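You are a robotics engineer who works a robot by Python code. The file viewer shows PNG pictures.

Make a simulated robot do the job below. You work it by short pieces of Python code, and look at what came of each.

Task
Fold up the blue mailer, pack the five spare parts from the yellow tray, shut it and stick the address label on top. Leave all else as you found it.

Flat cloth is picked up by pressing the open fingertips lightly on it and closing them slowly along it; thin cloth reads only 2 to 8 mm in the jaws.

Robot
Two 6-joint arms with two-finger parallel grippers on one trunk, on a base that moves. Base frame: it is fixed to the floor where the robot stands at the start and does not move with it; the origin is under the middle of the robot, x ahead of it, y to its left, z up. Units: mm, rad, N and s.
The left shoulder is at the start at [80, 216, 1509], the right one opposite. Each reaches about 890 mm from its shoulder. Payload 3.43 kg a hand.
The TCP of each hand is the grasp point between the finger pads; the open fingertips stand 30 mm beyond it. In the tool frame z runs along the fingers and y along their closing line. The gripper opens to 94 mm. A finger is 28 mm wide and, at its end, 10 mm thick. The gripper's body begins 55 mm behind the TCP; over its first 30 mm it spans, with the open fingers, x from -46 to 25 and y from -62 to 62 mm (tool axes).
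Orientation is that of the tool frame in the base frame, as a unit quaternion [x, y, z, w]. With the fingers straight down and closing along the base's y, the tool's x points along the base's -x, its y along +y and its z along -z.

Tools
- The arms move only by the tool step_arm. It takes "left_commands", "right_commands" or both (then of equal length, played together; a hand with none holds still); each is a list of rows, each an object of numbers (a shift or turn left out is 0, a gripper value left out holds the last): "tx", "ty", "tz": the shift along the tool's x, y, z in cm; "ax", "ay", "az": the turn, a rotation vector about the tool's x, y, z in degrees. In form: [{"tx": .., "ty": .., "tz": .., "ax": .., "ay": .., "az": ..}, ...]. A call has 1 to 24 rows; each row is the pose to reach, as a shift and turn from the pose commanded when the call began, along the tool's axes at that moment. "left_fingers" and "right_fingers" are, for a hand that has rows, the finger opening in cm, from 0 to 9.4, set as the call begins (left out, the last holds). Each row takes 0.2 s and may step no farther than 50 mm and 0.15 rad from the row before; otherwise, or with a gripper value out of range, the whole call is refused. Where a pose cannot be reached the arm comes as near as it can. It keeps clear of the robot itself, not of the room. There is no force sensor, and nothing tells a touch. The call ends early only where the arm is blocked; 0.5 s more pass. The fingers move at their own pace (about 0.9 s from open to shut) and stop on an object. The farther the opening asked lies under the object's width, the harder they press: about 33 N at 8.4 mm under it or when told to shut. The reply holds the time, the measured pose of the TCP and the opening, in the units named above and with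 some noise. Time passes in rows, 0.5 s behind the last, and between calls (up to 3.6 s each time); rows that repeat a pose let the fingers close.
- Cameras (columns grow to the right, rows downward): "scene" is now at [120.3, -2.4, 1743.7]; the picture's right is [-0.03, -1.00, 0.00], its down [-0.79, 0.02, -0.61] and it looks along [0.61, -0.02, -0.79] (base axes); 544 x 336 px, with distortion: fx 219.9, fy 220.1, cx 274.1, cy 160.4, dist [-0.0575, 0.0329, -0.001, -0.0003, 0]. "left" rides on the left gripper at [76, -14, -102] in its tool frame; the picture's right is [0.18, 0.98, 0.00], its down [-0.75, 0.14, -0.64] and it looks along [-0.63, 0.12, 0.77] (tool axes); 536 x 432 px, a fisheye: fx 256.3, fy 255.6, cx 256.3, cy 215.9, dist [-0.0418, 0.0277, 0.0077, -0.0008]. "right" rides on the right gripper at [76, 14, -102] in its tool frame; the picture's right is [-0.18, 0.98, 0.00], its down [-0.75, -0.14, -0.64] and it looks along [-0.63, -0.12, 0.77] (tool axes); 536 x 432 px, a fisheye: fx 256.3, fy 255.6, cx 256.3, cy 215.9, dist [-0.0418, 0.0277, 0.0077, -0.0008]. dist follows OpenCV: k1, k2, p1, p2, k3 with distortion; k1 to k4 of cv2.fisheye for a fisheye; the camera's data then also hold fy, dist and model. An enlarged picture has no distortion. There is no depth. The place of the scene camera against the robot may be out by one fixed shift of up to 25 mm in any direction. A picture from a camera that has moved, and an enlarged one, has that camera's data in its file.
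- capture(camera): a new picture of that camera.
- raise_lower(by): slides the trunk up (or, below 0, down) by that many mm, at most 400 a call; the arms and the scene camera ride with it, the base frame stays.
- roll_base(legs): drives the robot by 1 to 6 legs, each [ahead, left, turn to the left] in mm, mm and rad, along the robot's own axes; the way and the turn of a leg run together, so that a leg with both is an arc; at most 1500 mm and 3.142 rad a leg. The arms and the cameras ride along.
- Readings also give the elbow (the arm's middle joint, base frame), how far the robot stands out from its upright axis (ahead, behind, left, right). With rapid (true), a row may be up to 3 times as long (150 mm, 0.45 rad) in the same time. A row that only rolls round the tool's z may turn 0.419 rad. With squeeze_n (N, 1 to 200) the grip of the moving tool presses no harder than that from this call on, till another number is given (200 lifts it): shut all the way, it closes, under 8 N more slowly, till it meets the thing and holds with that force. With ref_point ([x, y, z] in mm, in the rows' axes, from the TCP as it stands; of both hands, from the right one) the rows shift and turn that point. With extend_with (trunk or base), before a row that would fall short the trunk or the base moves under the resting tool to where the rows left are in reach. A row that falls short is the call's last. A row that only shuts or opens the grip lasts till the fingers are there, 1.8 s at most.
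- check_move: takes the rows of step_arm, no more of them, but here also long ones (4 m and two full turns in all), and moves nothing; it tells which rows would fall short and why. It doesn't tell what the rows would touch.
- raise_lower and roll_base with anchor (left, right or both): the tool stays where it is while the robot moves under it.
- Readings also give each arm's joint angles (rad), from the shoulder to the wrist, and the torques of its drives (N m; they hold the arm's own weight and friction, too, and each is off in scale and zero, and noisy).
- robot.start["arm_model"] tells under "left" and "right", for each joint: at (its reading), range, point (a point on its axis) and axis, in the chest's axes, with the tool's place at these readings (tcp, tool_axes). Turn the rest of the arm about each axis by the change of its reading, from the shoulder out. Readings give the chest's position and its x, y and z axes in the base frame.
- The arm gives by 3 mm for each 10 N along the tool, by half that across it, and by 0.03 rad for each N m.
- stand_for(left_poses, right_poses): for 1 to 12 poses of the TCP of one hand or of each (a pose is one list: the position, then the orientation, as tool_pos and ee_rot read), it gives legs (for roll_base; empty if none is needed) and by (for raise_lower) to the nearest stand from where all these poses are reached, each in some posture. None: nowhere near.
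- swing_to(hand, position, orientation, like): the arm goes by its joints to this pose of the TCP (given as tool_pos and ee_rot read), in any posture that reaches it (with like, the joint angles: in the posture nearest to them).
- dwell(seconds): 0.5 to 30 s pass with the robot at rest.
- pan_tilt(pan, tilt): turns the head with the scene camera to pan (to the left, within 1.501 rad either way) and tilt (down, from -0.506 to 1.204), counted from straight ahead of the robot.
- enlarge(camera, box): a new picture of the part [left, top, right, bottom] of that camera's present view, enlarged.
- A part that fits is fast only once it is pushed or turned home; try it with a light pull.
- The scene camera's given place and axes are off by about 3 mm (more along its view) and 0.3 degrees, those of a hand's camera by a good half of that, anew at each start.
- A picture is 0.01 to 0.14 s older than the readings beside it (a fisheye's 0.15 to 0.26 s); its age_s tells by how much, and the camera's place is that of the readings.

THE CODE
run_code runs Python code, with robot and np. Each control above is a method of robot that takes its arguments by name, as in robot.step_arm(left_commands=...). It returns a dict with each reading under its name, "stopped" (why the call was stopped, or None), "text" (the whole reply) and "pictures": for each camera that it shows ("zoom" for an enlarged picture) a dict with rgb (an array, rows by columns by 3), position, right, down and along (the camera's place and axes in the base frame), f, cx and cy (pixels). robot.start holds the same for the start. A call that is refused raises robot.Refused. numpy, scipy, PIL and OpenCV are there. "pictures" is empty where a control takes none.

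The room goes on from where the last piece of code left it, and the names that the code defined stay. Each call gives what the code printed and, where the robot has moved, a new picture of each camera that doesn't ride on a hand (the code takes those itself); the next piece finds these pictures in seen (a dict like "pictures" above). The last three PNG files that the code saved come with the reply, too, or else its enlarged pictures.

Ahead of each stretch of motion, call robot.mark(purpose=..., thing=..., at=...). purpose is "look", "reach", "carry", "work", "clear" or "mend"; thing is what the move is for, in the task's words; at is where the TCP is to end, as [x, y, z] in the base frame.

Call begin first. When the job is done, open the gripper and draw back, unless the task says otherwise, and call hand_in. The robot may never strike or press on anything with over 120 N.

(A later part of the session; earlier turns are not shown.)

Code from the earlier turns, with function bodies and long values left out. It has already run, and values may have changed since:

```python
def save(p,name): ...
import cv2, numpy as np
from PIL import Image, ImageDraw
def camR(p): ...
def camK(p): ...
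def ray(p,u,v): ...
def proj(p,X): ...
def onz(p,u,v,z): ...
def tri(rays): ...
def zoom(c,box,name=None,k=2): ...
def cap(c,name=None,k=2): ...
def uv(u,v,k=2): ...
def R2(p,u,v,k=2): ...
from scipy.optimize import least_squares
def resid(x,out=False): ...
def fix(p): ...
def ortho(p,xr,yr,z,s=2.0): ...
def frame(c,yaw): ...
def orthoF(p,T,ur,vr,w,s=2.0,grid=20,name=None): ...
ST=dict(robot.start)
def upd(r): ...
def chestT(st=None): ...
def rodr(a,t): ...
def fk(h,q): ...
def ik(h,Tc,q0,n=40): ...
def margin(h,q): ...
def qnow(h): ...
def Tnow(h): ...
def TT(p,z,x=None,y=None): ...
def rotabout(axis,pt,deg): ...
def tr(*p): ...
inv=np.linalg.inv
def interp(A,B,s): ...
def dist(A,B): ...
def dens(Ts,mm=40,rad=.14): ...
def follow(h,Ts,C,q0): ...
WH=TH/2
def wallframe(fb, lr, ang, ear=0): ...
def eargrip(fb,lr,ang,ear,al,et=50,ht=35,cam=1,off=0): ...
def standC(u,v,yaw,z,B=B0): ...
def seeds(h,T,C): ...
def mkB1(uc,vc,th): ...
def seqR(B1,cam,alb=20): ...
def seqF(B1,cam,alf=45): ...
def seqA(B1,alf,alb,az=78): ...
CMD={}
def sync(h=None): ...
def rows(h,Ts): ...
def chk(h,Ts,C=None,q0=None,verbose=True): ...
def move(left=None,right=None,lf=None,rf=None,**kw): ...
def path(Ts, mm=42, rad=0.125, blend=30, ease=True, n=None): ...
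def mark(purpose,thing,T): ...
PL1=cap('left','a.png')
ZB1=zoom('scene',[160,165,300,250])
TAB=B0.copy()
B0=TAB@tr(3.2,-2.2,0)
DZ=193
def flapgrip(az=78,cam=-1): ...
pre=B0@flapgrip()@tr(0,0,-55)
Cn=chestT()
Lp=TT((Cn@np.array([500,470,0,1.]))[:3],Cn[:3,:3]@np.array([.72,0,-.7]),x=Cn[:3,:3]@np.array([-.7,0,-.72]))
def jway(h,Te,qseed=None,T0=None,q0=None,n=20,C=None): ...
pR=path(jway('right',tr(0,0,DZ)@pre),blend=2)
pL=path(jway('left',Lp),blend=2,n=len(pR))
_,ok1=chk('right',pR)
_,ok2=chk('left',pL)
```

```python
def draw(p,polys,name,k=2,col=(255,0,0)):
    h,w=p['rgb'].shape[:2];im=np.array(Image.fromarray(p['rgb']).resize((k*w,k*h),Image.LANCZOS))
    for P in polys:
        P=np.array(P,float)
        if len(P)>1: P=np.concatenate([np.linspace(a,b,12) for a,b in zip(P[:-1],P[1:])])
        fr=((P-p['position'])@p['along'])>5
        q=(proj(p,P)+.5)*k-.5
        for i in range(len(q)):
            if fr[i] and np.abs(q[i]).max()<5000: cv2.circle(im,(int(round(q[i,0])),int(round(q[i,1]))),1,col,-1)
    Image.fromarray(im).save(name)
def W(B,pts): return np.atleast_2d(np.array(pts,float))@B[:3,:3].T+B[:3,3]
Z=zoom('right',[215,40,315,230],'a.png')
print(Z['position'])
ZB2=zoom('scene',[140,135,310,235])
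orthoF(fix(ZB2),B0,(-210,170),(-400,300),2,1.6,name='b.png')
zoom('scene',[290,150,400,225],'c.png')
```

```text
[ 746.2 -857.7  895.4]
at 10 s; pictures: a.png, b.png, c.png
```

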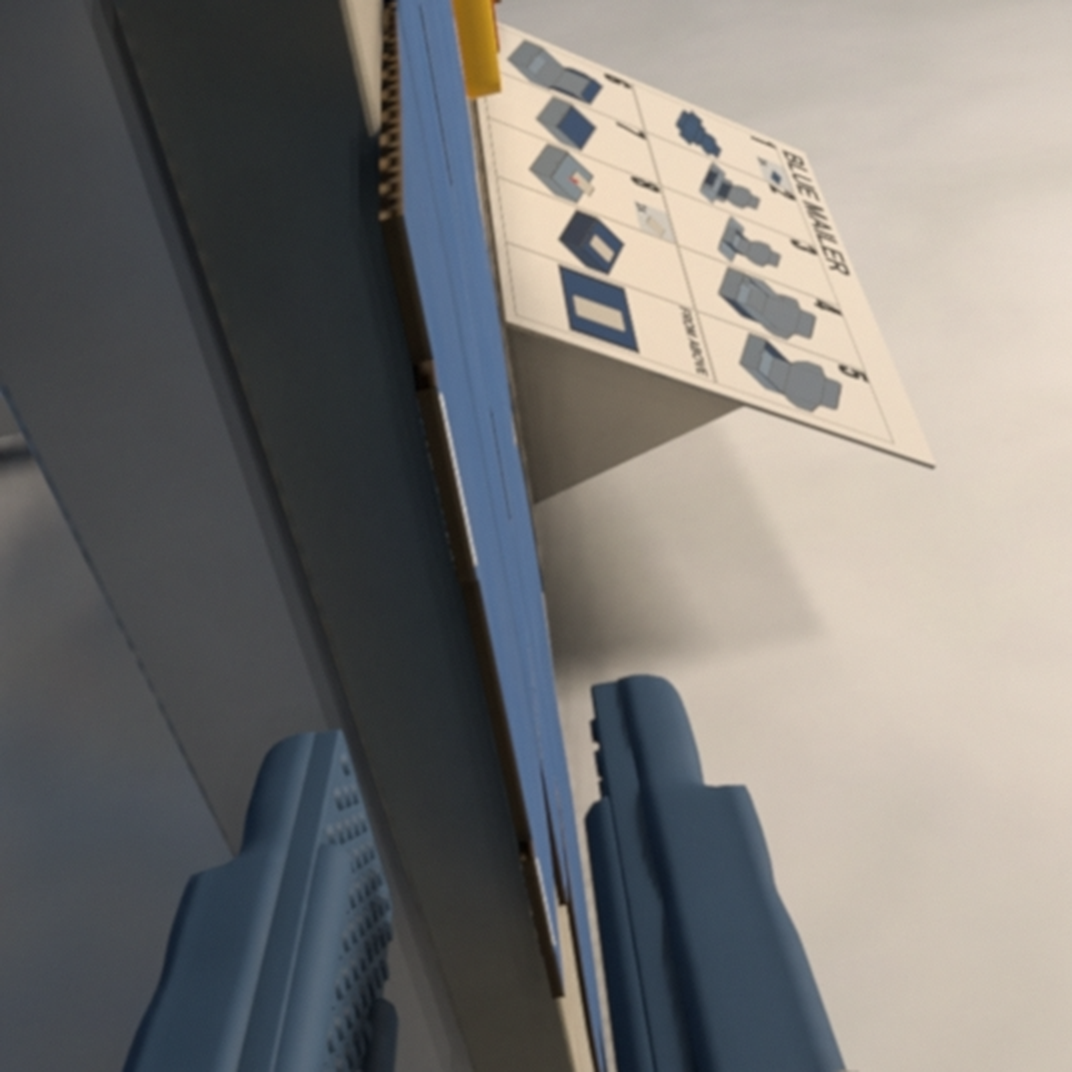

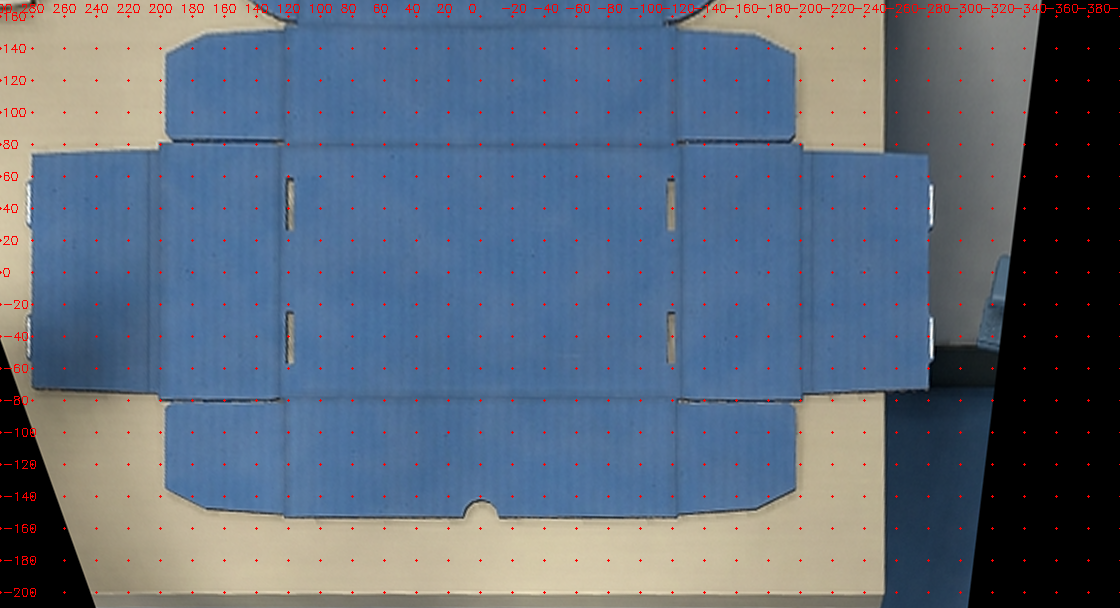

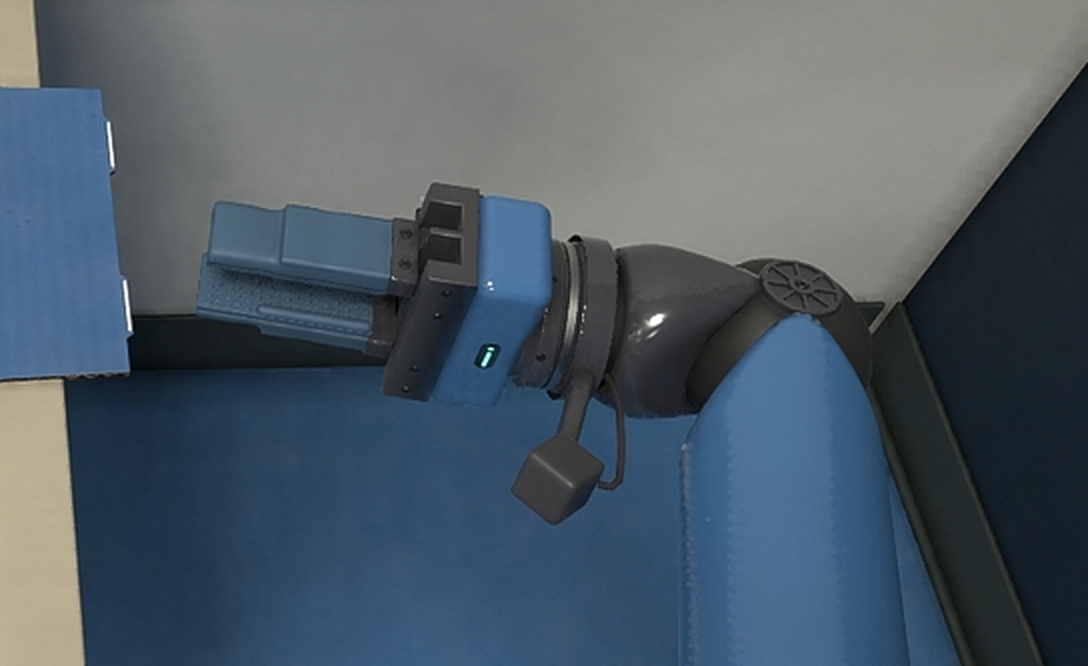

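```python
ZS3=fix(zoom('scene',[290,150,400,225]))
def toB(B,X): return (inv(B)@np.r_[X,1])[:3]
for a,b,c in (((402,216),(381,221),(130,372)),((565,994),(553,996),(101,89))):
    X,e=tri([R2(Z,*a),R2(ZS3,*b)] if False else [R2(Z,*a),R2(ZS3,*c)]);o,d=R2(Z,*b);t=np.linalg.norm((X-o)[:2])/np.linalg.norm(d[:2])
    print(X,e,toB(B0,X),'bottom z',(o+t*d)[2])
# finger tips seen in own camera, in tool frame (x=+14 edge, z=30)
Tn=Tnow('right')
for a in ((592,686),(343,731)):
    o,d=R2(Z,*a);o=toB(Tn,o);d=Tn[:3,:3].T@d;t=(30-o[2])/d[2];print('tip',o+t*d)
print(Tn)
```

```text
[ 775.58 -705.72  882.59] [2.2, 2.2] [ -70.88 -281.07    3.12] bottom z 881.3355905673983
[ 917.36 -691.09  883.65] [0.2, 0.2] [  71.65 -280.34    4.19] bottom z 881.3015500903622
tip [14.19 16.8  30.  ]
tip [ 14.02 -13.94  30.  ]
[[  -0.99   -0.      0.11  833.2 ]
 [   0.11   -0.      0.99 -764.9 ]
 [  -0.      1.      0.    880.1 ]
 [   0.      0.      0.      1.  ]]
at 10 s; pictures: 039_zoom.png
```

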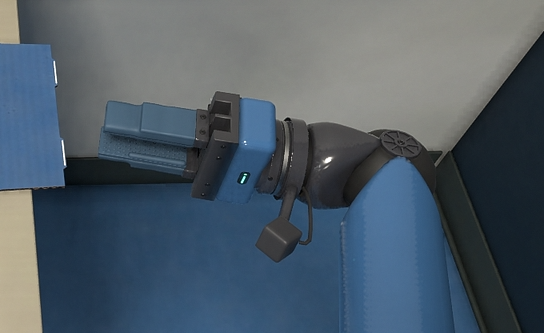

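```python
ZT=880.;TAB[2,3]=ZT;B0[2,3]=ZT;TH=2.3;WH=TH/2
UB,VS,VE=79.,125.5,122.5
B1=TAB@frame([-60,-68,0],-14)
g=flapgrip()
mark('reach','blue mailer',B0@g)
move(right=path([CMD['right'],B0@g],mm=30),rf=14)
move(right=[CMD['right']],rf=0)
mark('carry','blue mailer',B1@g)
S=[interp(B0,B1,s)@g for s in np.linspace(0,1,8)]
P=path(S,mm=22,blend=2);chk('right',P)
move(right=P)
ZB3=fix(zoom('scene',[140,115,340,250]))
orthoF(ZB3,B1,(-210,400),(-320,300),2,1.7,name='a.png')
```

```text
right t 11.5 pos [ 837.6 -708.   881.1] dev [-0.09 -0.56 -0.05] rot 0.003 grip 14.1
right t 12.3 pos [ 837.7 -708.   881.2] dev [ 0.01 -0.56  0.05] rot 0.006 grip 1.9
right n 8 err 0.000 mg [1.41 1.02 0.97 1.29 0.44 2.8 ] qend [ 0.46 -0.13  1.59  1.57 -1.57 -0.11] elbow z 953 maxdq 0.11
right t 14.3 pos [ 709.4 -775.   881.2] dev [-1.49  0.13  0.05] rot 0.005 grip 1.8
at 14 s; pictures: scene, a.png
```

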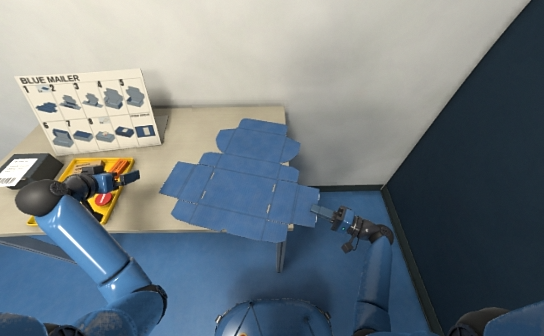

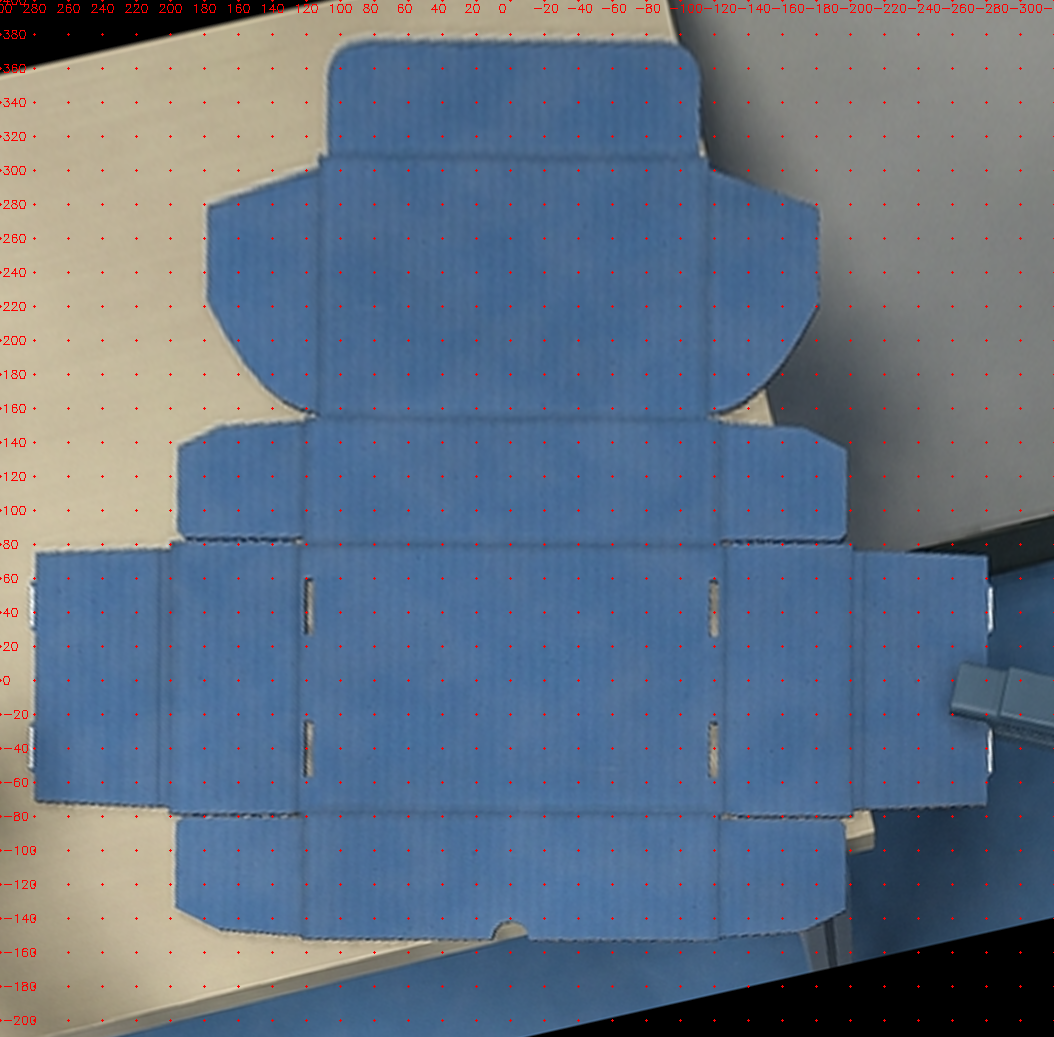

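```python
B1=B1@frame([0.5,-0.7,0],-0.25)
def eg(fb,ang,al,et=50,ht=43,ear=0,off=0): return B1@eargrip(fb,-1,ang,ear,al,et=et,ht=ht,cam=-fb,off=off)
gF=eg(-1,0,22)
P=path([CMD['right'],B1@tr(-45,-22,0)@flapgrip(76),gF@tr(0,0,-75),gF],mm=32,blend=24)
_,ok=chk('right',P)
if ok:
    mark('reach','front wall of the blue mailer',gF)
    move(right=[CMD['right']],rf=22)
    move(right=P)
    zoom('right',[215,60,315,230],'a.png')
    orthoF(fix(zoom('scene',[240,185,340,265])),B1,(-220,0),(-300,0),2,3,name='b.png')
```

```text
right n 9 err 0.000 mg [1.29 0.54 0.65 1.11 0.38 2.71] qend [-0.02 -0.56  1.9   1.75 -0.93 -0.29] elbow z 954 maxdq 0.24
right t 15.0 pos [ 709.5 -775.   880.8] dev [-1.39  0.13 -0.35] rot 0.005 grip 21.9
right t 16.1 pos [ 654.7 -781.5  880.4] dev [  53.94 -112.01   -0.75] rot 0.127 grip 21.9
at 16 s; pictures: scene, a.png, b.png
```

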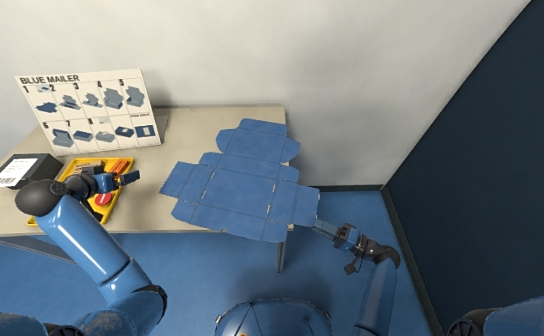

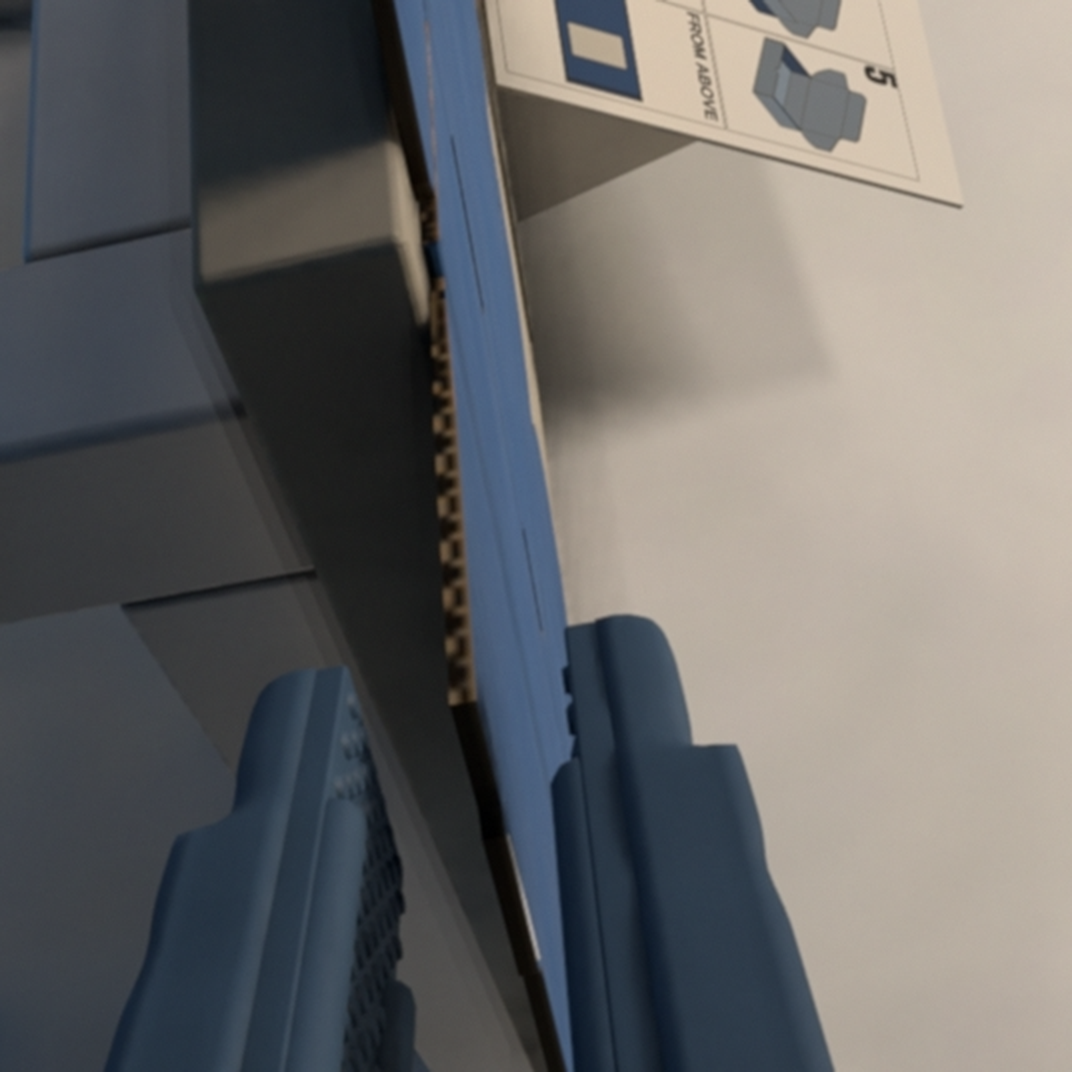

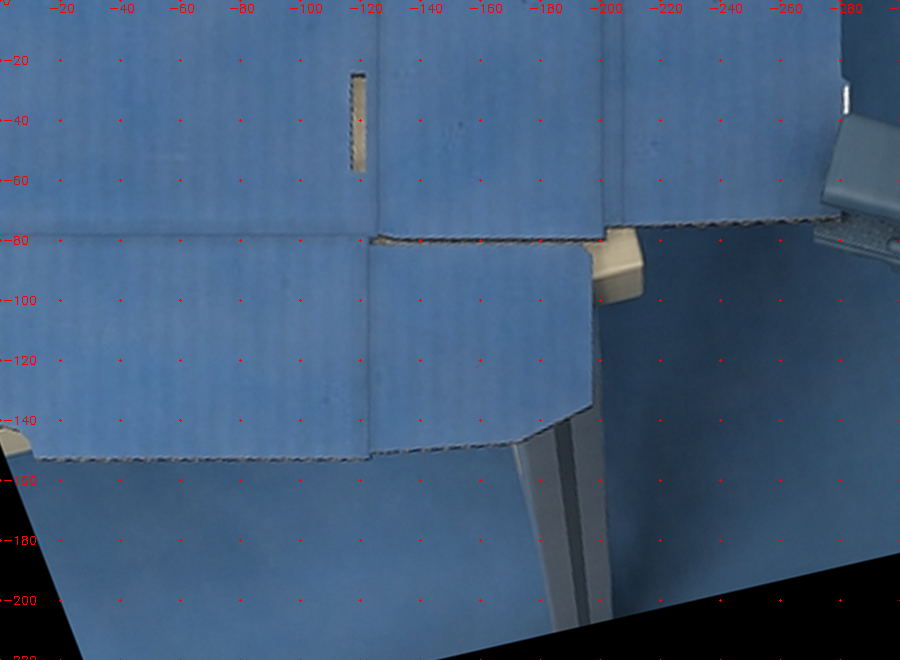

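```python
print(ST['text'])
print([np.round(dist(T,Tnow('right')),3) for T in P])
```

```text
clock: 16.1
left_tool_pos: [704.4, -139.0, 1025.0]
left_ee_rot: [-0.05, 0.92, 0.018, 0.388]
left_grip_width: 94.3
left_joint angles: [0.75, 0.232, 0.0, 2.11, 0.517, -1.684, -0.51]
left_joint torques: [0.09, 11.93, 0.15, 6.05, 0.41, 0.68, -0.26]
left_elbow: [389.2, -345.7, 973.0]
right_tool_pos: [654.7, -781.5, 880.4]
right_ee_rot: [0.143, 0.693, 0.691, 0.143]
right_grip_width: 21.9
right_joint angles: [0.562, -0.297, 0.0, 1.737, 1.56, -1.618, -0.133]
right_joint torques: [-1.0, 2.43, 0.06, 6.33, 1.5, -0.31, -0.09]
right_elbow: [295.7, -831.4, 961.6]
right hand out of reach, approached as far as the arm can: row 3 (row 3: the arm would meet the robot's body; short by 15.0 mm and 0.017 rad)
right joints allow a turn about the tool's z of: [3.142, -2.793]
trunk travel left (down, up): [-647.0, 193.0]
robot x, y, heading: [257.9, -658.6, 0.106]
stands out: [531.0, 346.0, 532.0, 397.0]
chest position: [256.4, -657.5, 1317.0]
chest axes: [[0.9945, 0.1044, -0.0005], [-0.1044, 0.9945, 0.0], [0.0005, 0.0, 1.0]]
head pan, tilt: [-0.026, 0.915]
[array([39.94,  0.04]), array([12.97,  0.01]), array([15.17,  0.02]), array([43.09,  0.05]), array([71.37,  0.09]), array([97.84,  0.12]), array([107.16,   0.13]), array([117.73,   0.13]), array([124.32,   0.13])]
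at 16 s; pictures: none, as the robot has not moved
```

```python
CMD['right']=Tnow('right')
def cm(h,Ts):
    k=max(1,int(np.ceil(len(Ts)/24)));T2=Ts[k-1::k]
    if T2[-1] is not Ts[-1]:T2=(T2+[Ts[-1]])[-24:]
    r=robot.check_move(**{h+'_commands':rows(h,T2)})
    t=[l for l in r['text'].split('\n') if not any(l.startswith(s) for s in('clock','left_','right_','trunk travel','robot x','stands out','chest','head pan'))]
    print('CM',h,len(T2),' | '.join(t));return r
def elrel(h,Ts):
    qs,e,mg,el=follow(h,Ts,chestT(),qnow(h));return ((el-chestT()[:3,3])@chestT()[:3,:3]).round()
for al in(22,32,40):
    gF=eg(-1,0,al)
    P=path([CMD['right'],gF@tr(0,0,-55),gF],mm=32,blend=24)+[eg(-1,a,al) for a in(20,45,70,90,110,130)]
    chk('right',P);print(elrel('right',P)[:,:2].T);r=cm('right',P)
print(r.keys())
```

```text
right n 12 err 0.000 mg [1.32 0.54 0.39 1.11 0.24 0.54] qend [ 0.15 -0.01  1.78  1.31 -1.76  2.46] elbow z 953 maxdq 0.68
[[   2.  -29.  -61.  -90.  -88.  -81.  -86.  -63.  -14.   33.   76.  112.]
 [-169. -155. -148. -167. -206. -219. -217. -210. -208. -210. -215. -220.]]
CM right 12 right hand would fall short: row 1, 2, 3, 4, 5, 6, 7, 8, 9, 10, 11, 12 (row 1: the arm would meet the robot's body; short by 18.0 mm and 0.017 rad; another posture of the arm reaches the last pose; with extend_with the robot looks for a place from which the rows are in reach)
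right n 13 err 0.000 mg [1.32 0.44 0.28 0.82 0.12 0.48] qend [ 0.1   0.07  1.78  1.21 -1.89  2.52] elbow z 953 maxdq 0.95
[[   1.  -33.  -69. -106. -128. -107.  -96. -106.  -82.  -16.   45.   99.  141.]
 [-167. -152. -145. -155. -221. -257. -265. -259. -234. -217. -214. -217. -222.]]
CM right 13 right hand would fall short: row 1, 2, 3, 4, 5, 6, 7, 8, 9, 10, 11, 12, 13 (row 1: the arm would meet the robot's body; short by 16.0 mm and 0.035 rad; another posture of the arm reaches the last pose; with extend_with the robot looks for a place from which the rows are in reach)
right n 13 err 0.000 mg [ 1.3   0.4   0.21 -1.42  0.02  0.81] qend [ 0.06  0.13  1.77  4.28  1.99 -0.59] elbow z 953 maxdq 1.05
[[  -3.  -44.  -86. -131. -116.  -90.  -81.  -97.  -84.  -11.   60.  119.  164.]
 [-165. -149. -147. -188. -318. -321. -317. -310. -263. -226. -216. -217. -221.]]
CM right 13 right hand would fall short: row 1, 2, 3, 4, 5, 6, 7, 8, 9, 10, 11, 12, 13 (row 1: the arm would meet the robot's body; short by 17.0 mm and 0.052 rad; another posture of the arm reaches the last pose; with extend_with the robot looks for a place from which the rows are in reach)
dict_keys(['stopped', 'text', 'right hand would fall short', 'pictures'])
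at 16 s; pictures: scene
```

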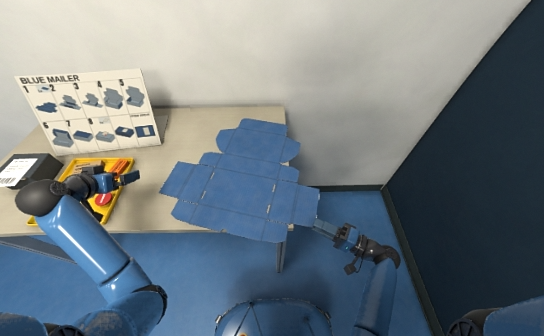

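```python
Cn=chestT()
for back,left in((0,0),(50,0),(80,0),(110,0),(0,-60),(40,-60)):
    D=tr(*(Cn[:3,:3]@np.array([back,-left,0.])))
    al=22;gF=eg(-1,0,al)
    P=[D@CMD['right']]+path([CMD['right'],gF@tr(0,0,-55),gF],mm=32,blend=24)+[eg(-1,a,al) for a in(20,45,70,90,110,130)]
    P=[P[0]]+[D@T for T in P[1:]]
    print(back,left,elrel('right',P)[:,:2].T.tolist());r=cm('right',P)
    for dz in(0,40):
        S=[D@tr(0,0,dz)@T for T in dens([CMD['right'],eg(1,0,12,et=190),eg(1,0,12)]+[eg(1,a,12) for a in(30,60,90,130)])]
        chk('right',S)
```

```text
0 0 [[21.0, 2.0, -29.0, -61.0, -90.0, -88.0, -81.0, -86.0, -63.0, -14.0, 33.0, 76.0, 112.0], [-178.0, -169.0, -155.0, -148.0, -167.0, -206.0, -219.0, -217.0, -210.0, -208.0, -210.0, -215.0, -220.0]]
CM right 13 right hand would fall short: row 2, 3, 4, 5, 6, 7, 8, 9, 10, 11, 12, 13 (row 2: the arm would meet the robot's body; short by 18.0 mm and 0.017 rad; another posture of the arm reaches the last pose; with extend_with the robot looks for a place from which the rows are in reach)
right n 26 err 0.000 mg [ 1.33  0.78 -1.25  1.11  0.08 -0.72] qend [ 0.18  1.34 -1.22  1.76 -1.39 -3.72] elbow z 953 maxdq 0.71
right n 26 err 0.000 mg [1.33 1.   0.72 1.29 0.02 0.98] qend [ 0.18  0.03  1.77  1.37 -1.41 -2.02] elbow z 953 maxdq 0.37
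50 0 [[55.0, 36.0, 4.0, -29.0, -53.0, -44.0, -37.0, -39.0, -13.0, 37.0, 83.0, 125.0, 161.0], [-203.0, -195.0, -183.0, -178.0, -189.0, -210.0, -218.0, -216.0, -213.0, -213.0, -216.0, -221.0, -226.0]]
CM right 13 every row is in reach
right n 26 err 0.104 mg [1.4  1.13 0.21 1.3  0.05 0.83] qend [ 0.16  0.16  1.48  1.39 -1.36 -2.17] elbow z 954 maxdq 0.46
right n 26 err 0.049 mg [ 1.4   1.12 -0.07  1.29  0.11  0.96] qend [ 0.16  0.16  1.6   1.37 -1.38 -2.04] elbow z 954 maxdq 0.80
80 0 [[79.0, 60.0, 27.0, -5.0, -27.0, -17.0, -10.0, -11.0, 17.0, 67.0, 113.0, 154.0, 190.0], [-215.0, -207.0, -196.0, -190.0, -197.0, -212.0, -217.0, -216.0, -214.0, -215.0, -218.0, -223.0, -229.0]]
CM right 13 every row is in reach
right n 26 err 0.181 mg [ 1.44  0.84 -0.96  1.13  0.11 -0.47] qend [ 0.15  1.31 -0.93  1.74 -1.33 -3.47] elbow z 958 maxdq 0.80
right n 26 err 0.102 mg [ 1.44  0.73 -1.09  1.12  0.06 -0.48] qend [ 0.15  1.43 -1.06  1.74 -1.34 -3.48] elbow z 956 maxdq 0.45
110 0 [[105.0, 85.0, 53.0, 20.0, -1.0, 11.0, 19.0, 19.0, 47.0, 97.0, 142.0, 183.0, 220.0], [-226.0, -218.0, -207.0, -200.0, -204.0, -213.0, -216.0, -216.0, -215.0, -217.0, -221.0, -226.0, -231.0]]
CM right 13 every row is in reach
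right n 26 err 0.236 mg [1.47 1.29 0.43 1.29 0.06 0.76] qend [ 0.14  0.34  1.23  1.41 -1.32 -2.24] elbow z 964 maxdq 0.44
right n 26 err 0.207 mg [ 1.47  0.76 -0.97  1.14  0.1  -0.38] qend [ 0.14  1.4  -0.93  1.72 -1.32 -3.38] elbow z 962 maxdq 0.69
0 -60 [[-9.0, -29.0, -60.0, -88.0, -94.0, -68.0, -56.0, -63.0, -50.0, -9.0, 33.0, 74.0, 109.0], [-186.0, -185.0, -191.0, -211.0, -256.0, -275.0, -277.0, -275.0, -255.0, -232.0, -221.0, -216.0, -215.0]]
CM right 13 every row is in reach
right n 26 err 0.000 mg [1.5  0.94 0.61 1.29 0.14 0.89] qend [ 0.02  0.01  1.67  1.36 -1.22 -2.11] elbow z 953 maxdq 0.38
right n 26 err 0.000 mg [1.5  0.92 0.76 1.29 0.12 1.02] qend [ 0.02  0.01  1.79  1.32 -1.25 -1.98] elbow z 953 maxdq 0.30
40 -60 [[24.0, 5.0, -26.0, -54.0, -63.0, -41.0, -30.0, -34.0, -14.0, 30.0, 73.0, 114.0, 148.0], [-200.0, -198.0, -201.0, -213.0, -240.0, -252.0, -254.0, -253.0, -239.0, -223.0, -216.0, -214.0, -214.0]]
CM right 13 every row is in reach
right n 26 err 0.070 mg [ 1.53  0.8  -1.14  0.96  0.19 -0.62] qend [ 0.02  1.34 -1.1   1.9  -1.33 -3.63] elbow z 953 maxdq 0.65
right n 26 err 0.000 mg [1.53 1.03 0.51 1.29 0.16 1.  ] qend [ 0.02  0.12  1.66  1.32 -1.24 -2.  ] elbow z 953 maxdq 0.43
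at 16 s; pictures: scene
```

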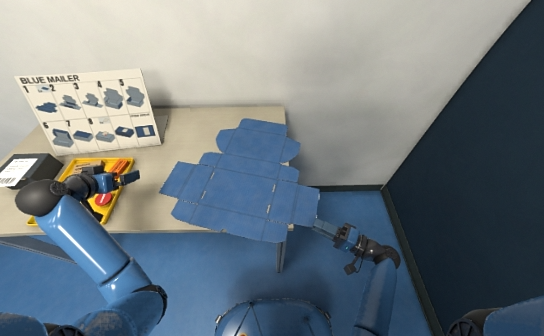

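```python
_move=move
def move(left=None,right=None,lf=None,rf=None,**kw):
    n=max(len(left or []),len(right or []))
    seq={h:(list(s)+[s[-1]]*(n-len(s))) for h,s in(('left',left),('right',right)) if s}
    nch=int(np.ceil(n/24));sz=int(np.ceil(n/nch))
    for i in range(0,n,sz):
        a=dict(kw)
        for h,s in seq.items(): a[h+'_commands']=rows(h,s[i:i+sz])
        if lf is not None and i==0:a['left_fingers']=lf/10
        if rf is not None and i==0:a['right_fingers']=rf/10
        r=upd(robot.step_arm(**a))
        for h,s in seq.items(): CMD[h]=s[i:i+sz][-1]
        if r['stopped'] or 'out of reach' in r['text']:
            print('STOPPED',r['stopped']);print(r['text'])
            for h in seq: sync(h)
            raise RuntimeError('move ended early')
    for h in seq:
        M=Tnow(h);print(h,'t',r['clock'],'pos',M[:3,3],'dev',M[:3,3]-CMD[h][:3,3],'rot %.3f'%dist(M,CMD[h])[1],'grip',r[h+'_grip_width'])
    return r
def ok(h,Ts):
    _,a=chk(h,Ts);r=cm(h,Ts);return a and 'every row is in reach' in r['text']
def resync(n=4):
    acc={'left':[],'right':[]}
    for i in range(n):
        upd(robot.check_move(right_commands=[{'tx':0.}])) if False else None
    sync()
gF=eg(-1,0,22)
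mark('reach','front wall of the blue mailer',gF)
r=upd(robot.roll_base(legs=[[0,-60,0]],anchor='right'));print(r['text']);sync()
P=path([CMD['right'],gF@tr(0,0,-55),gF],mm=32,blend=24)
if ok('right',P):
    move(right=P)
    Z=zoom('right',[215,60,315,230],'a.png')
    orthoF(fix(zoom('scene',[220,185,330,265])),B1,(-220,0),(-300,0),2,3,name='b.png')
```

```text
clock: 18.1
left_tool_pos: [710.1, -198.8, 1024.4]
left_ee_rot: [-0.05, 0.92, 0.017, 0.388]
left_grip_width: 94.3
left_joint angles: [0.75, 0.232, 0.0, 2.11, 0.517, -1.684, -0.51]
left_joint torques: [0.11, 12.09, 0.07, 6.15, 0.52, 0.67, -0.27]
left_elbow: [398.9, -402.1, 973.1]
right_tool_pos: [655.3, -780.6, 881.0]
right_ee_rot: [0.143, 0.693, 0.691, 0.143]
right_grip_width: 21.9
right_joint angles: [0.321, -0.365, 0.0, 1.787, 1.595, -1.382, -0.15]
right_joint torques: [-0.32, 0.82, -0.03, 7.09, 1.38, -0.26, -0.11]
right_elbow: [269.2, -901.3, 966.9]
trunk travel left (down, up): [-649.0, 191.0]
robot x, y, heading: [264.9, -718.3, 0.107]
stands out: [531.0, 346.0, 533.0, 347.0]
chest position: [262.3, -717.7, 1317.3]
chest axes: [[0.9945, 0.1043, -0.0001], [-0.1043, 0.9945, -0.0006], [0.0001, 0.0007, 1.0]]
head pan, tilt: [-0.026, 0.915]
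right n 6 err 0.000 mg [1.44 0.54 0.65 0.92 0.7  2.58] qend [-0.43 -0.52  1.88  1.94 -0.54 -0.43] elbow z 971 maxdq 0.26
CM right 6 every row is in reach
right t 19.7 pos [ 600.9 -670.8  881.2] dev [ 0.14 -1.31  0.05] rot 0.004 grip 21.9
at 20 s; pictures: scene, a.png, b.png
```

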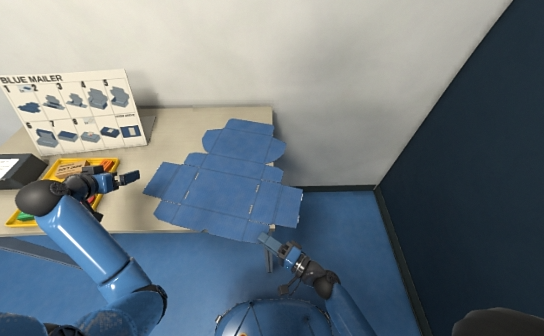

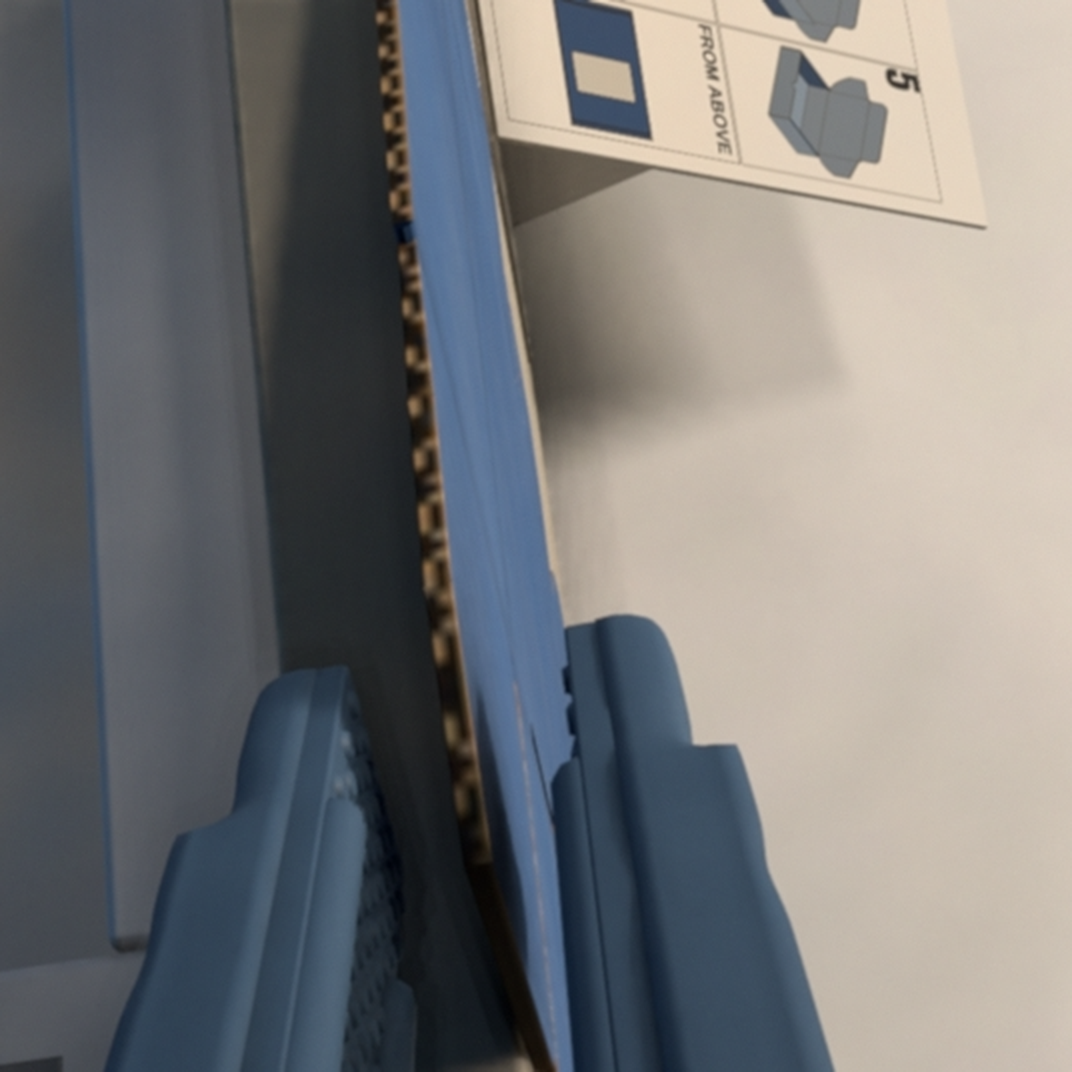

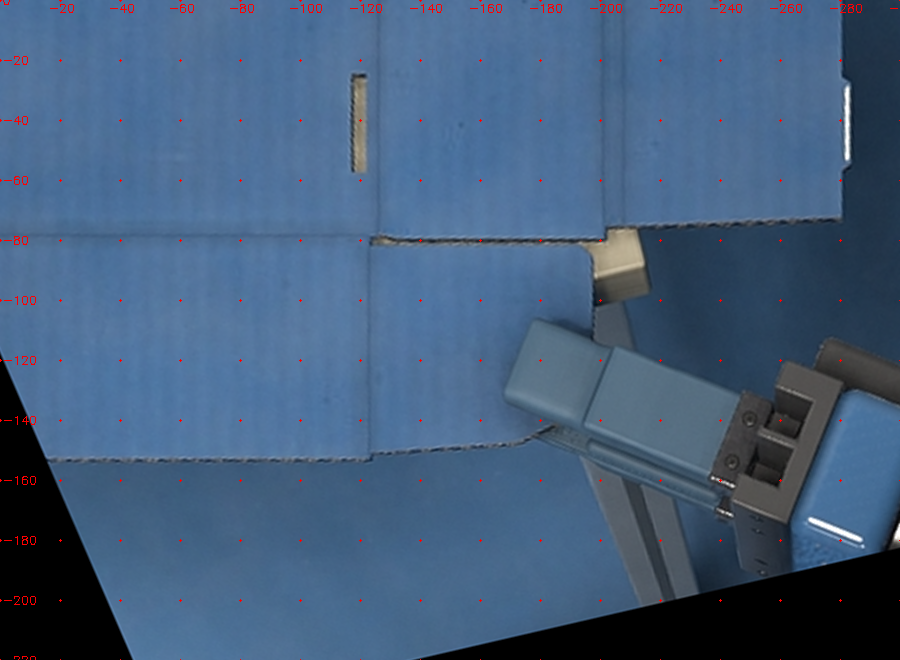

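```python
def ramp(a,b,step):
    n=max(1,int(np.ceil(abs(b-a)/step+.8)));w=np.ones(n)
    if n>=3:w[0]=.6;w[-1]=.5
    return a+(b-a)*np.cumsum(w)/w.sum()
def wallT(fb,a,al,**k): return tr(0,0,1.2*min(1,a/60))@eg(fb,a,al,**k)
P=[wallT(-1,a,22) for a in ramp(0,115,7.5)]
if ok('right',P):
    mark('work','front wall of the blue mailer',wallT(-1,90,22))
    move(right=[CMD['right']],rf=0)
    move(right=P)
    zoom('scene',[140,150,340,270],'a.png')
```

```text
right n 17 err 0.000 mg [1.44 0.61 0.39 1.01 0.47 0.67] qend [-0.05 -0.09  1.93  1.2  -1.53  2.33] elbow z 954 maxdq 0.30
CM right 17 every row is in reach
right t 20.4 pos [ 600.8 -670.9  881.3] dev [ 0.04 -1.41  0.15] rot 0.002 grip 1.9
right t 24.3 pos [ 676.4 -683.8  933.6] dev [-0.65 -2.7   2.09] rot 0.008 grip 1.9
at 24 s; pictures: scene, a.png
```

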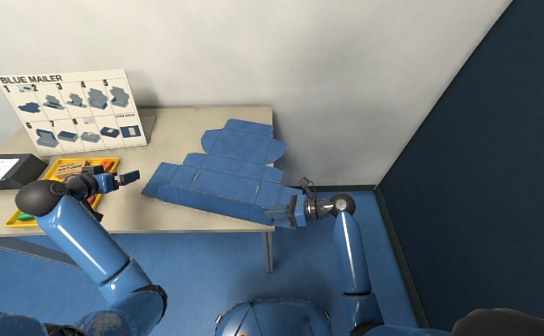

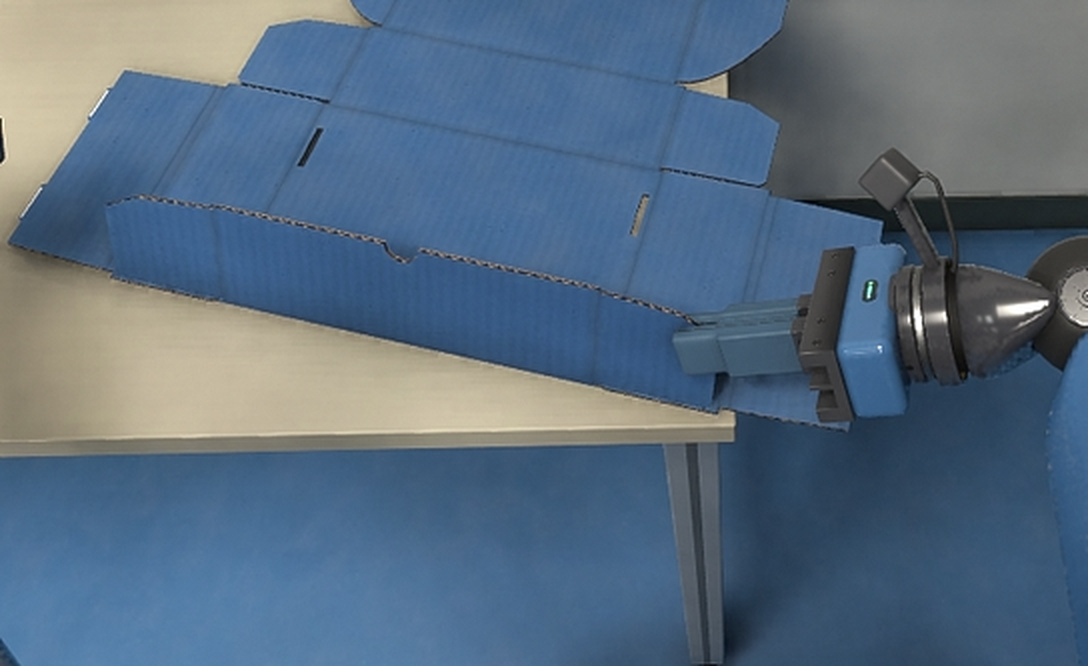

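```python
HF,HB,LL,LW,TK,TKW,HO,SP,HI=74.,75.,154.,114.,68.,109.,75.,7.,72.5
def boxmodel(A):
    g=lambda k:A.get(k,0.)
    polys={}
    def put(name,T,pts): polys[name]=np.array([[p[0],p[1],0,1] for p in pts])@T.T[:,:3]
    I=tr(0,0,WH)
    put('base',I,[(-UB,-VS),(-UB,VS),(UB,VS),(UB,-VS)])
    for s,sn in((1,'L'),(-1,'R')):
        for t,tn in((1,'B'),(-1,'F')): put('slot'+sn+tn,I,[(t*26,s*116.8),(t*58,s*116.8),(t*58,s*121),(t*26,s*121)])
        T=I@rotabout([s,0,0],[0,s*VS,0],g('o'+sn));put('o'+sn,T,[(-80,s*VS),(-80,s*(VS+HO)),(80,s*(VS+HO)),(80,s*VS)])
        T=T@rotabout([s,0,0],[0,s*(VS+HO),0],g('s'+sn));a=VS+HO+SP;put('s'+sn,T,[(-76,s*(VS+HO)),(-76,s*a),(76,s*a),(76,s*(VS+HO))])
        T=T@rotabout([s,0,0],[0,s*a,0],g('i'+sn));put('i'+sn,T,[(-76,s*a),(-73,s*(a+HI)),(73,s*(a+HI)),(76,s*a)])
    for t,tn,H in((1,'B',HB),(-1,'F',HF)):
        T=I@rotabout([0,-t,0],[t*UB,0,0],g(tn));put(tn,T,[(t*UB,-VE),(t*(UB+H),-VE),(t*(UB+H),VE),(t*UB,VE)])
        for s,sn in((1,'L'),(-1,'R')):
            E=T@rotabout([s,0,0],[0,s*VE,0],g('e'+tn+sn))
            put('e'+tn+sn,E,[(t*(UB+h),s*(VE+e)) for e,h in((0,2.5),(70,2.5),(74.5,6.5),(74.5,57),(49,69),(0,72))])
        if t==1:
            a=UB+HB;T=T@rotabout([0,-1,0],[a,0,0],g('lid'));put('lid',T,[(a,-LW),(a+LL,-LW),(a+LL,LW),(a,LW)])
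            for s,sn in((1,'L'),(-1,'R')):
                E=T@rotabout([s,0,0],[0,s*LW,0],g('w'+sn))
                put('w'+sn,E,[(a+h,s*(LW+e)) for e,h in((0,2),(12,4),(25,12),(40,28),(54,48),(66,68),(66,124),(0,147))])
            b=a+LL;E=T@rotabout([0,-1,0],[b,0,0],g('tuck'))
            put('tuck',E,[(b,-TKW),(b+48,-TKW),(b+62,-TKW+6),(b+TK,-TKW+20),(b+TK,TKW-20),(b+62,TKW-6),(b+48,TKW),(b,TKW)])
    return polys
def overlay(p,B,A,name,only=None,k=2):
    m=boxmodel(A);draw(p,[W(B,np.r_[v,v[:1]]) for n,v in m.items() if only is None or n in only],name,k)
def fit(obs,B,A,free,pose=True,k=2):
    # obs: (pic,part,index,u,v)
    def unpack(x):
        Bn=B@frame([x[0],x[1],0],x[2]) if pose else B
        An=dict(A);An.update(dict(zip(free,x[3:])));return Bn,An
    def f(x):
        Bn,An=unpack(x);m=boxmodel(An);r=[]
        for p,n,i,u,v in obs:
            X=W(Bn,m[n][i])[0];o,d=R2(p,u,v,k);r+=list(np.cross(X-o,d))
        return np.r_[r,x[:3]*.01,(x[3:]-[A.get(n,0) for n in free])*.003]
    s=least_squares(f,np.r_[0,0,0,[A.get(n,0) for n in free]])
    Bn,An=unpack(s.x);print('shift',s.x[:3],{n:round(An[n],1) for n in free},'res',np.linalg.norm(s.fun[:3*len(obs)].reshape(-1,3),axis=1).round(1))
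    return Bn,An
Z115=fix(zoom('scene',[140,150,340,270]))
fit([(Z115,'iL',1,9,244),(Z115,'iL',2,124,70),(Z115,'base',2,329,102),(Z115,'base',3,661,170),(Z115,'F',2,215,205),(Z115,'F',1,604,289)],B1,{'F':115},['F'])
P=[wallT(-1,a,22) for a in ramp(115,90,7.5)]
move(right=P)
move(right=[CMD['right']],rf=40)
Z=fix(zoom('scene',[140,150,340,270]));overlay(Z,B1,{'F':90},'a.png')
cap('right','b.png')
```

```text
shift [-2.13 -0.12  0.21] {'F': np.float64(115.9)} res [2.3 4.1 2.3 1.1 0.5 4.7]
right t 25.7 pos [ 652.9 -679.7  939.7] dev [-1.49 -2.05  3.11] rot 0.003 grip 1.9
right t 26.8 pos [ 652.9 -678.9  936. ] dev [-1.49 -1.25 -0.59] rot 0.003 grip 39.8
at 27 s; pictures: scene, a.png, b.png
```

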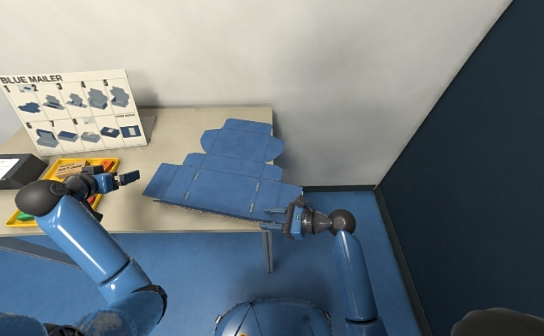

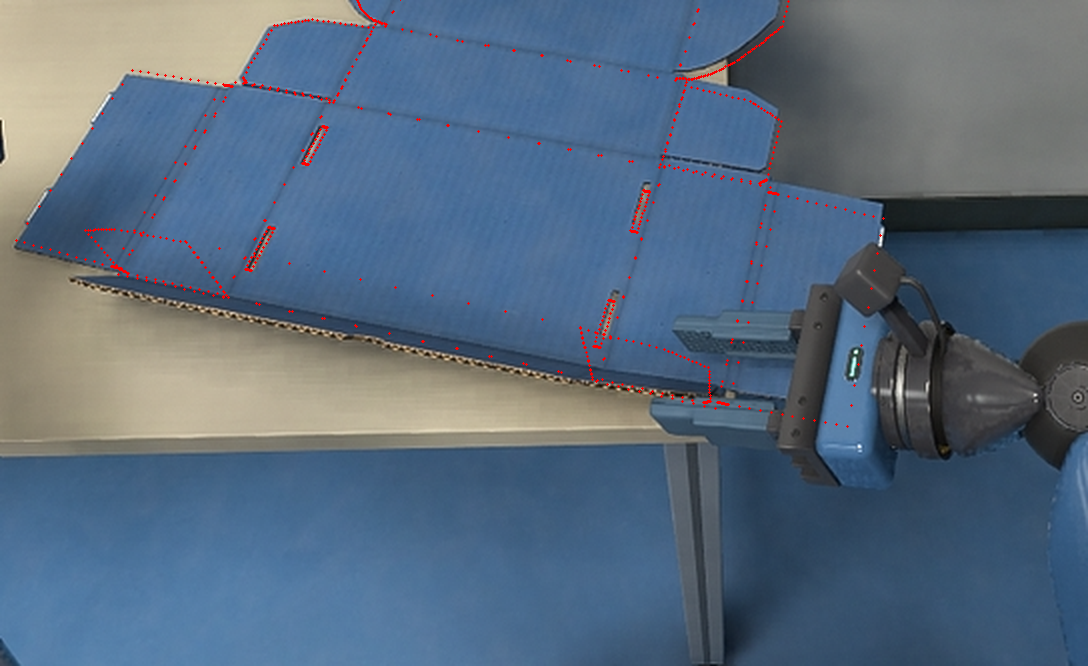

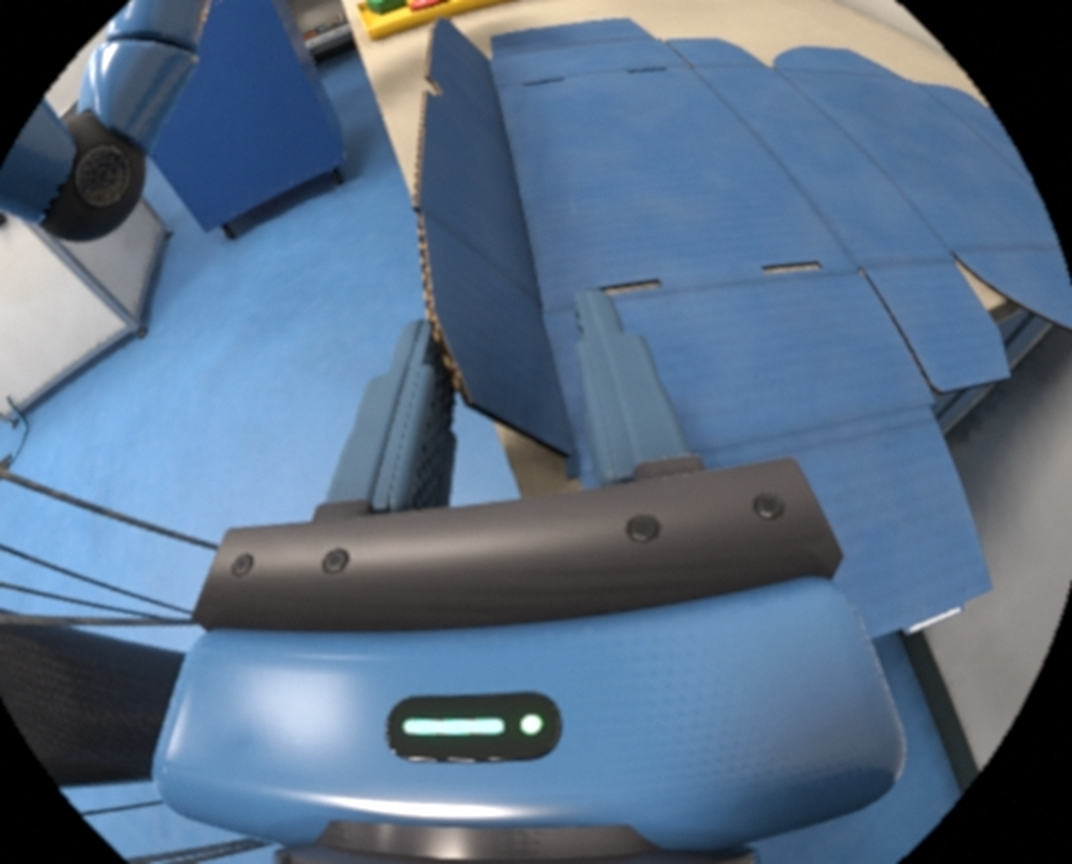

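```python
PR=cap('right')
B2,A=fit([(Z,'iL',1,15,247),(Z,'iL',2,126,74),(Z,'base',2,331,101),(Z,'base',3,663,156),(Z,'iR',2,882,204),(Z,'eFL',3,69,279),(PR,'F',1,417,208),(PR,'eFR',3,468,403),(PR,'iR',2,990,588),(PR,'base',3,860,269)],B1,{'F':65},['F','eFR'])
overlay(Z,B2,A,'a.png')
zoom('right',[180,100,330,260],'b.png')
```

```text
shift [4.25 1.77 1.67] {'F': np.float64(62.0), 'eFR': np.float64(4.3)} res [1.8 1.4 4.9 1.6 2.  2.6 2.6 2.4 4.3 5.3]
at 27 s; pictures: a.png, b.png
```

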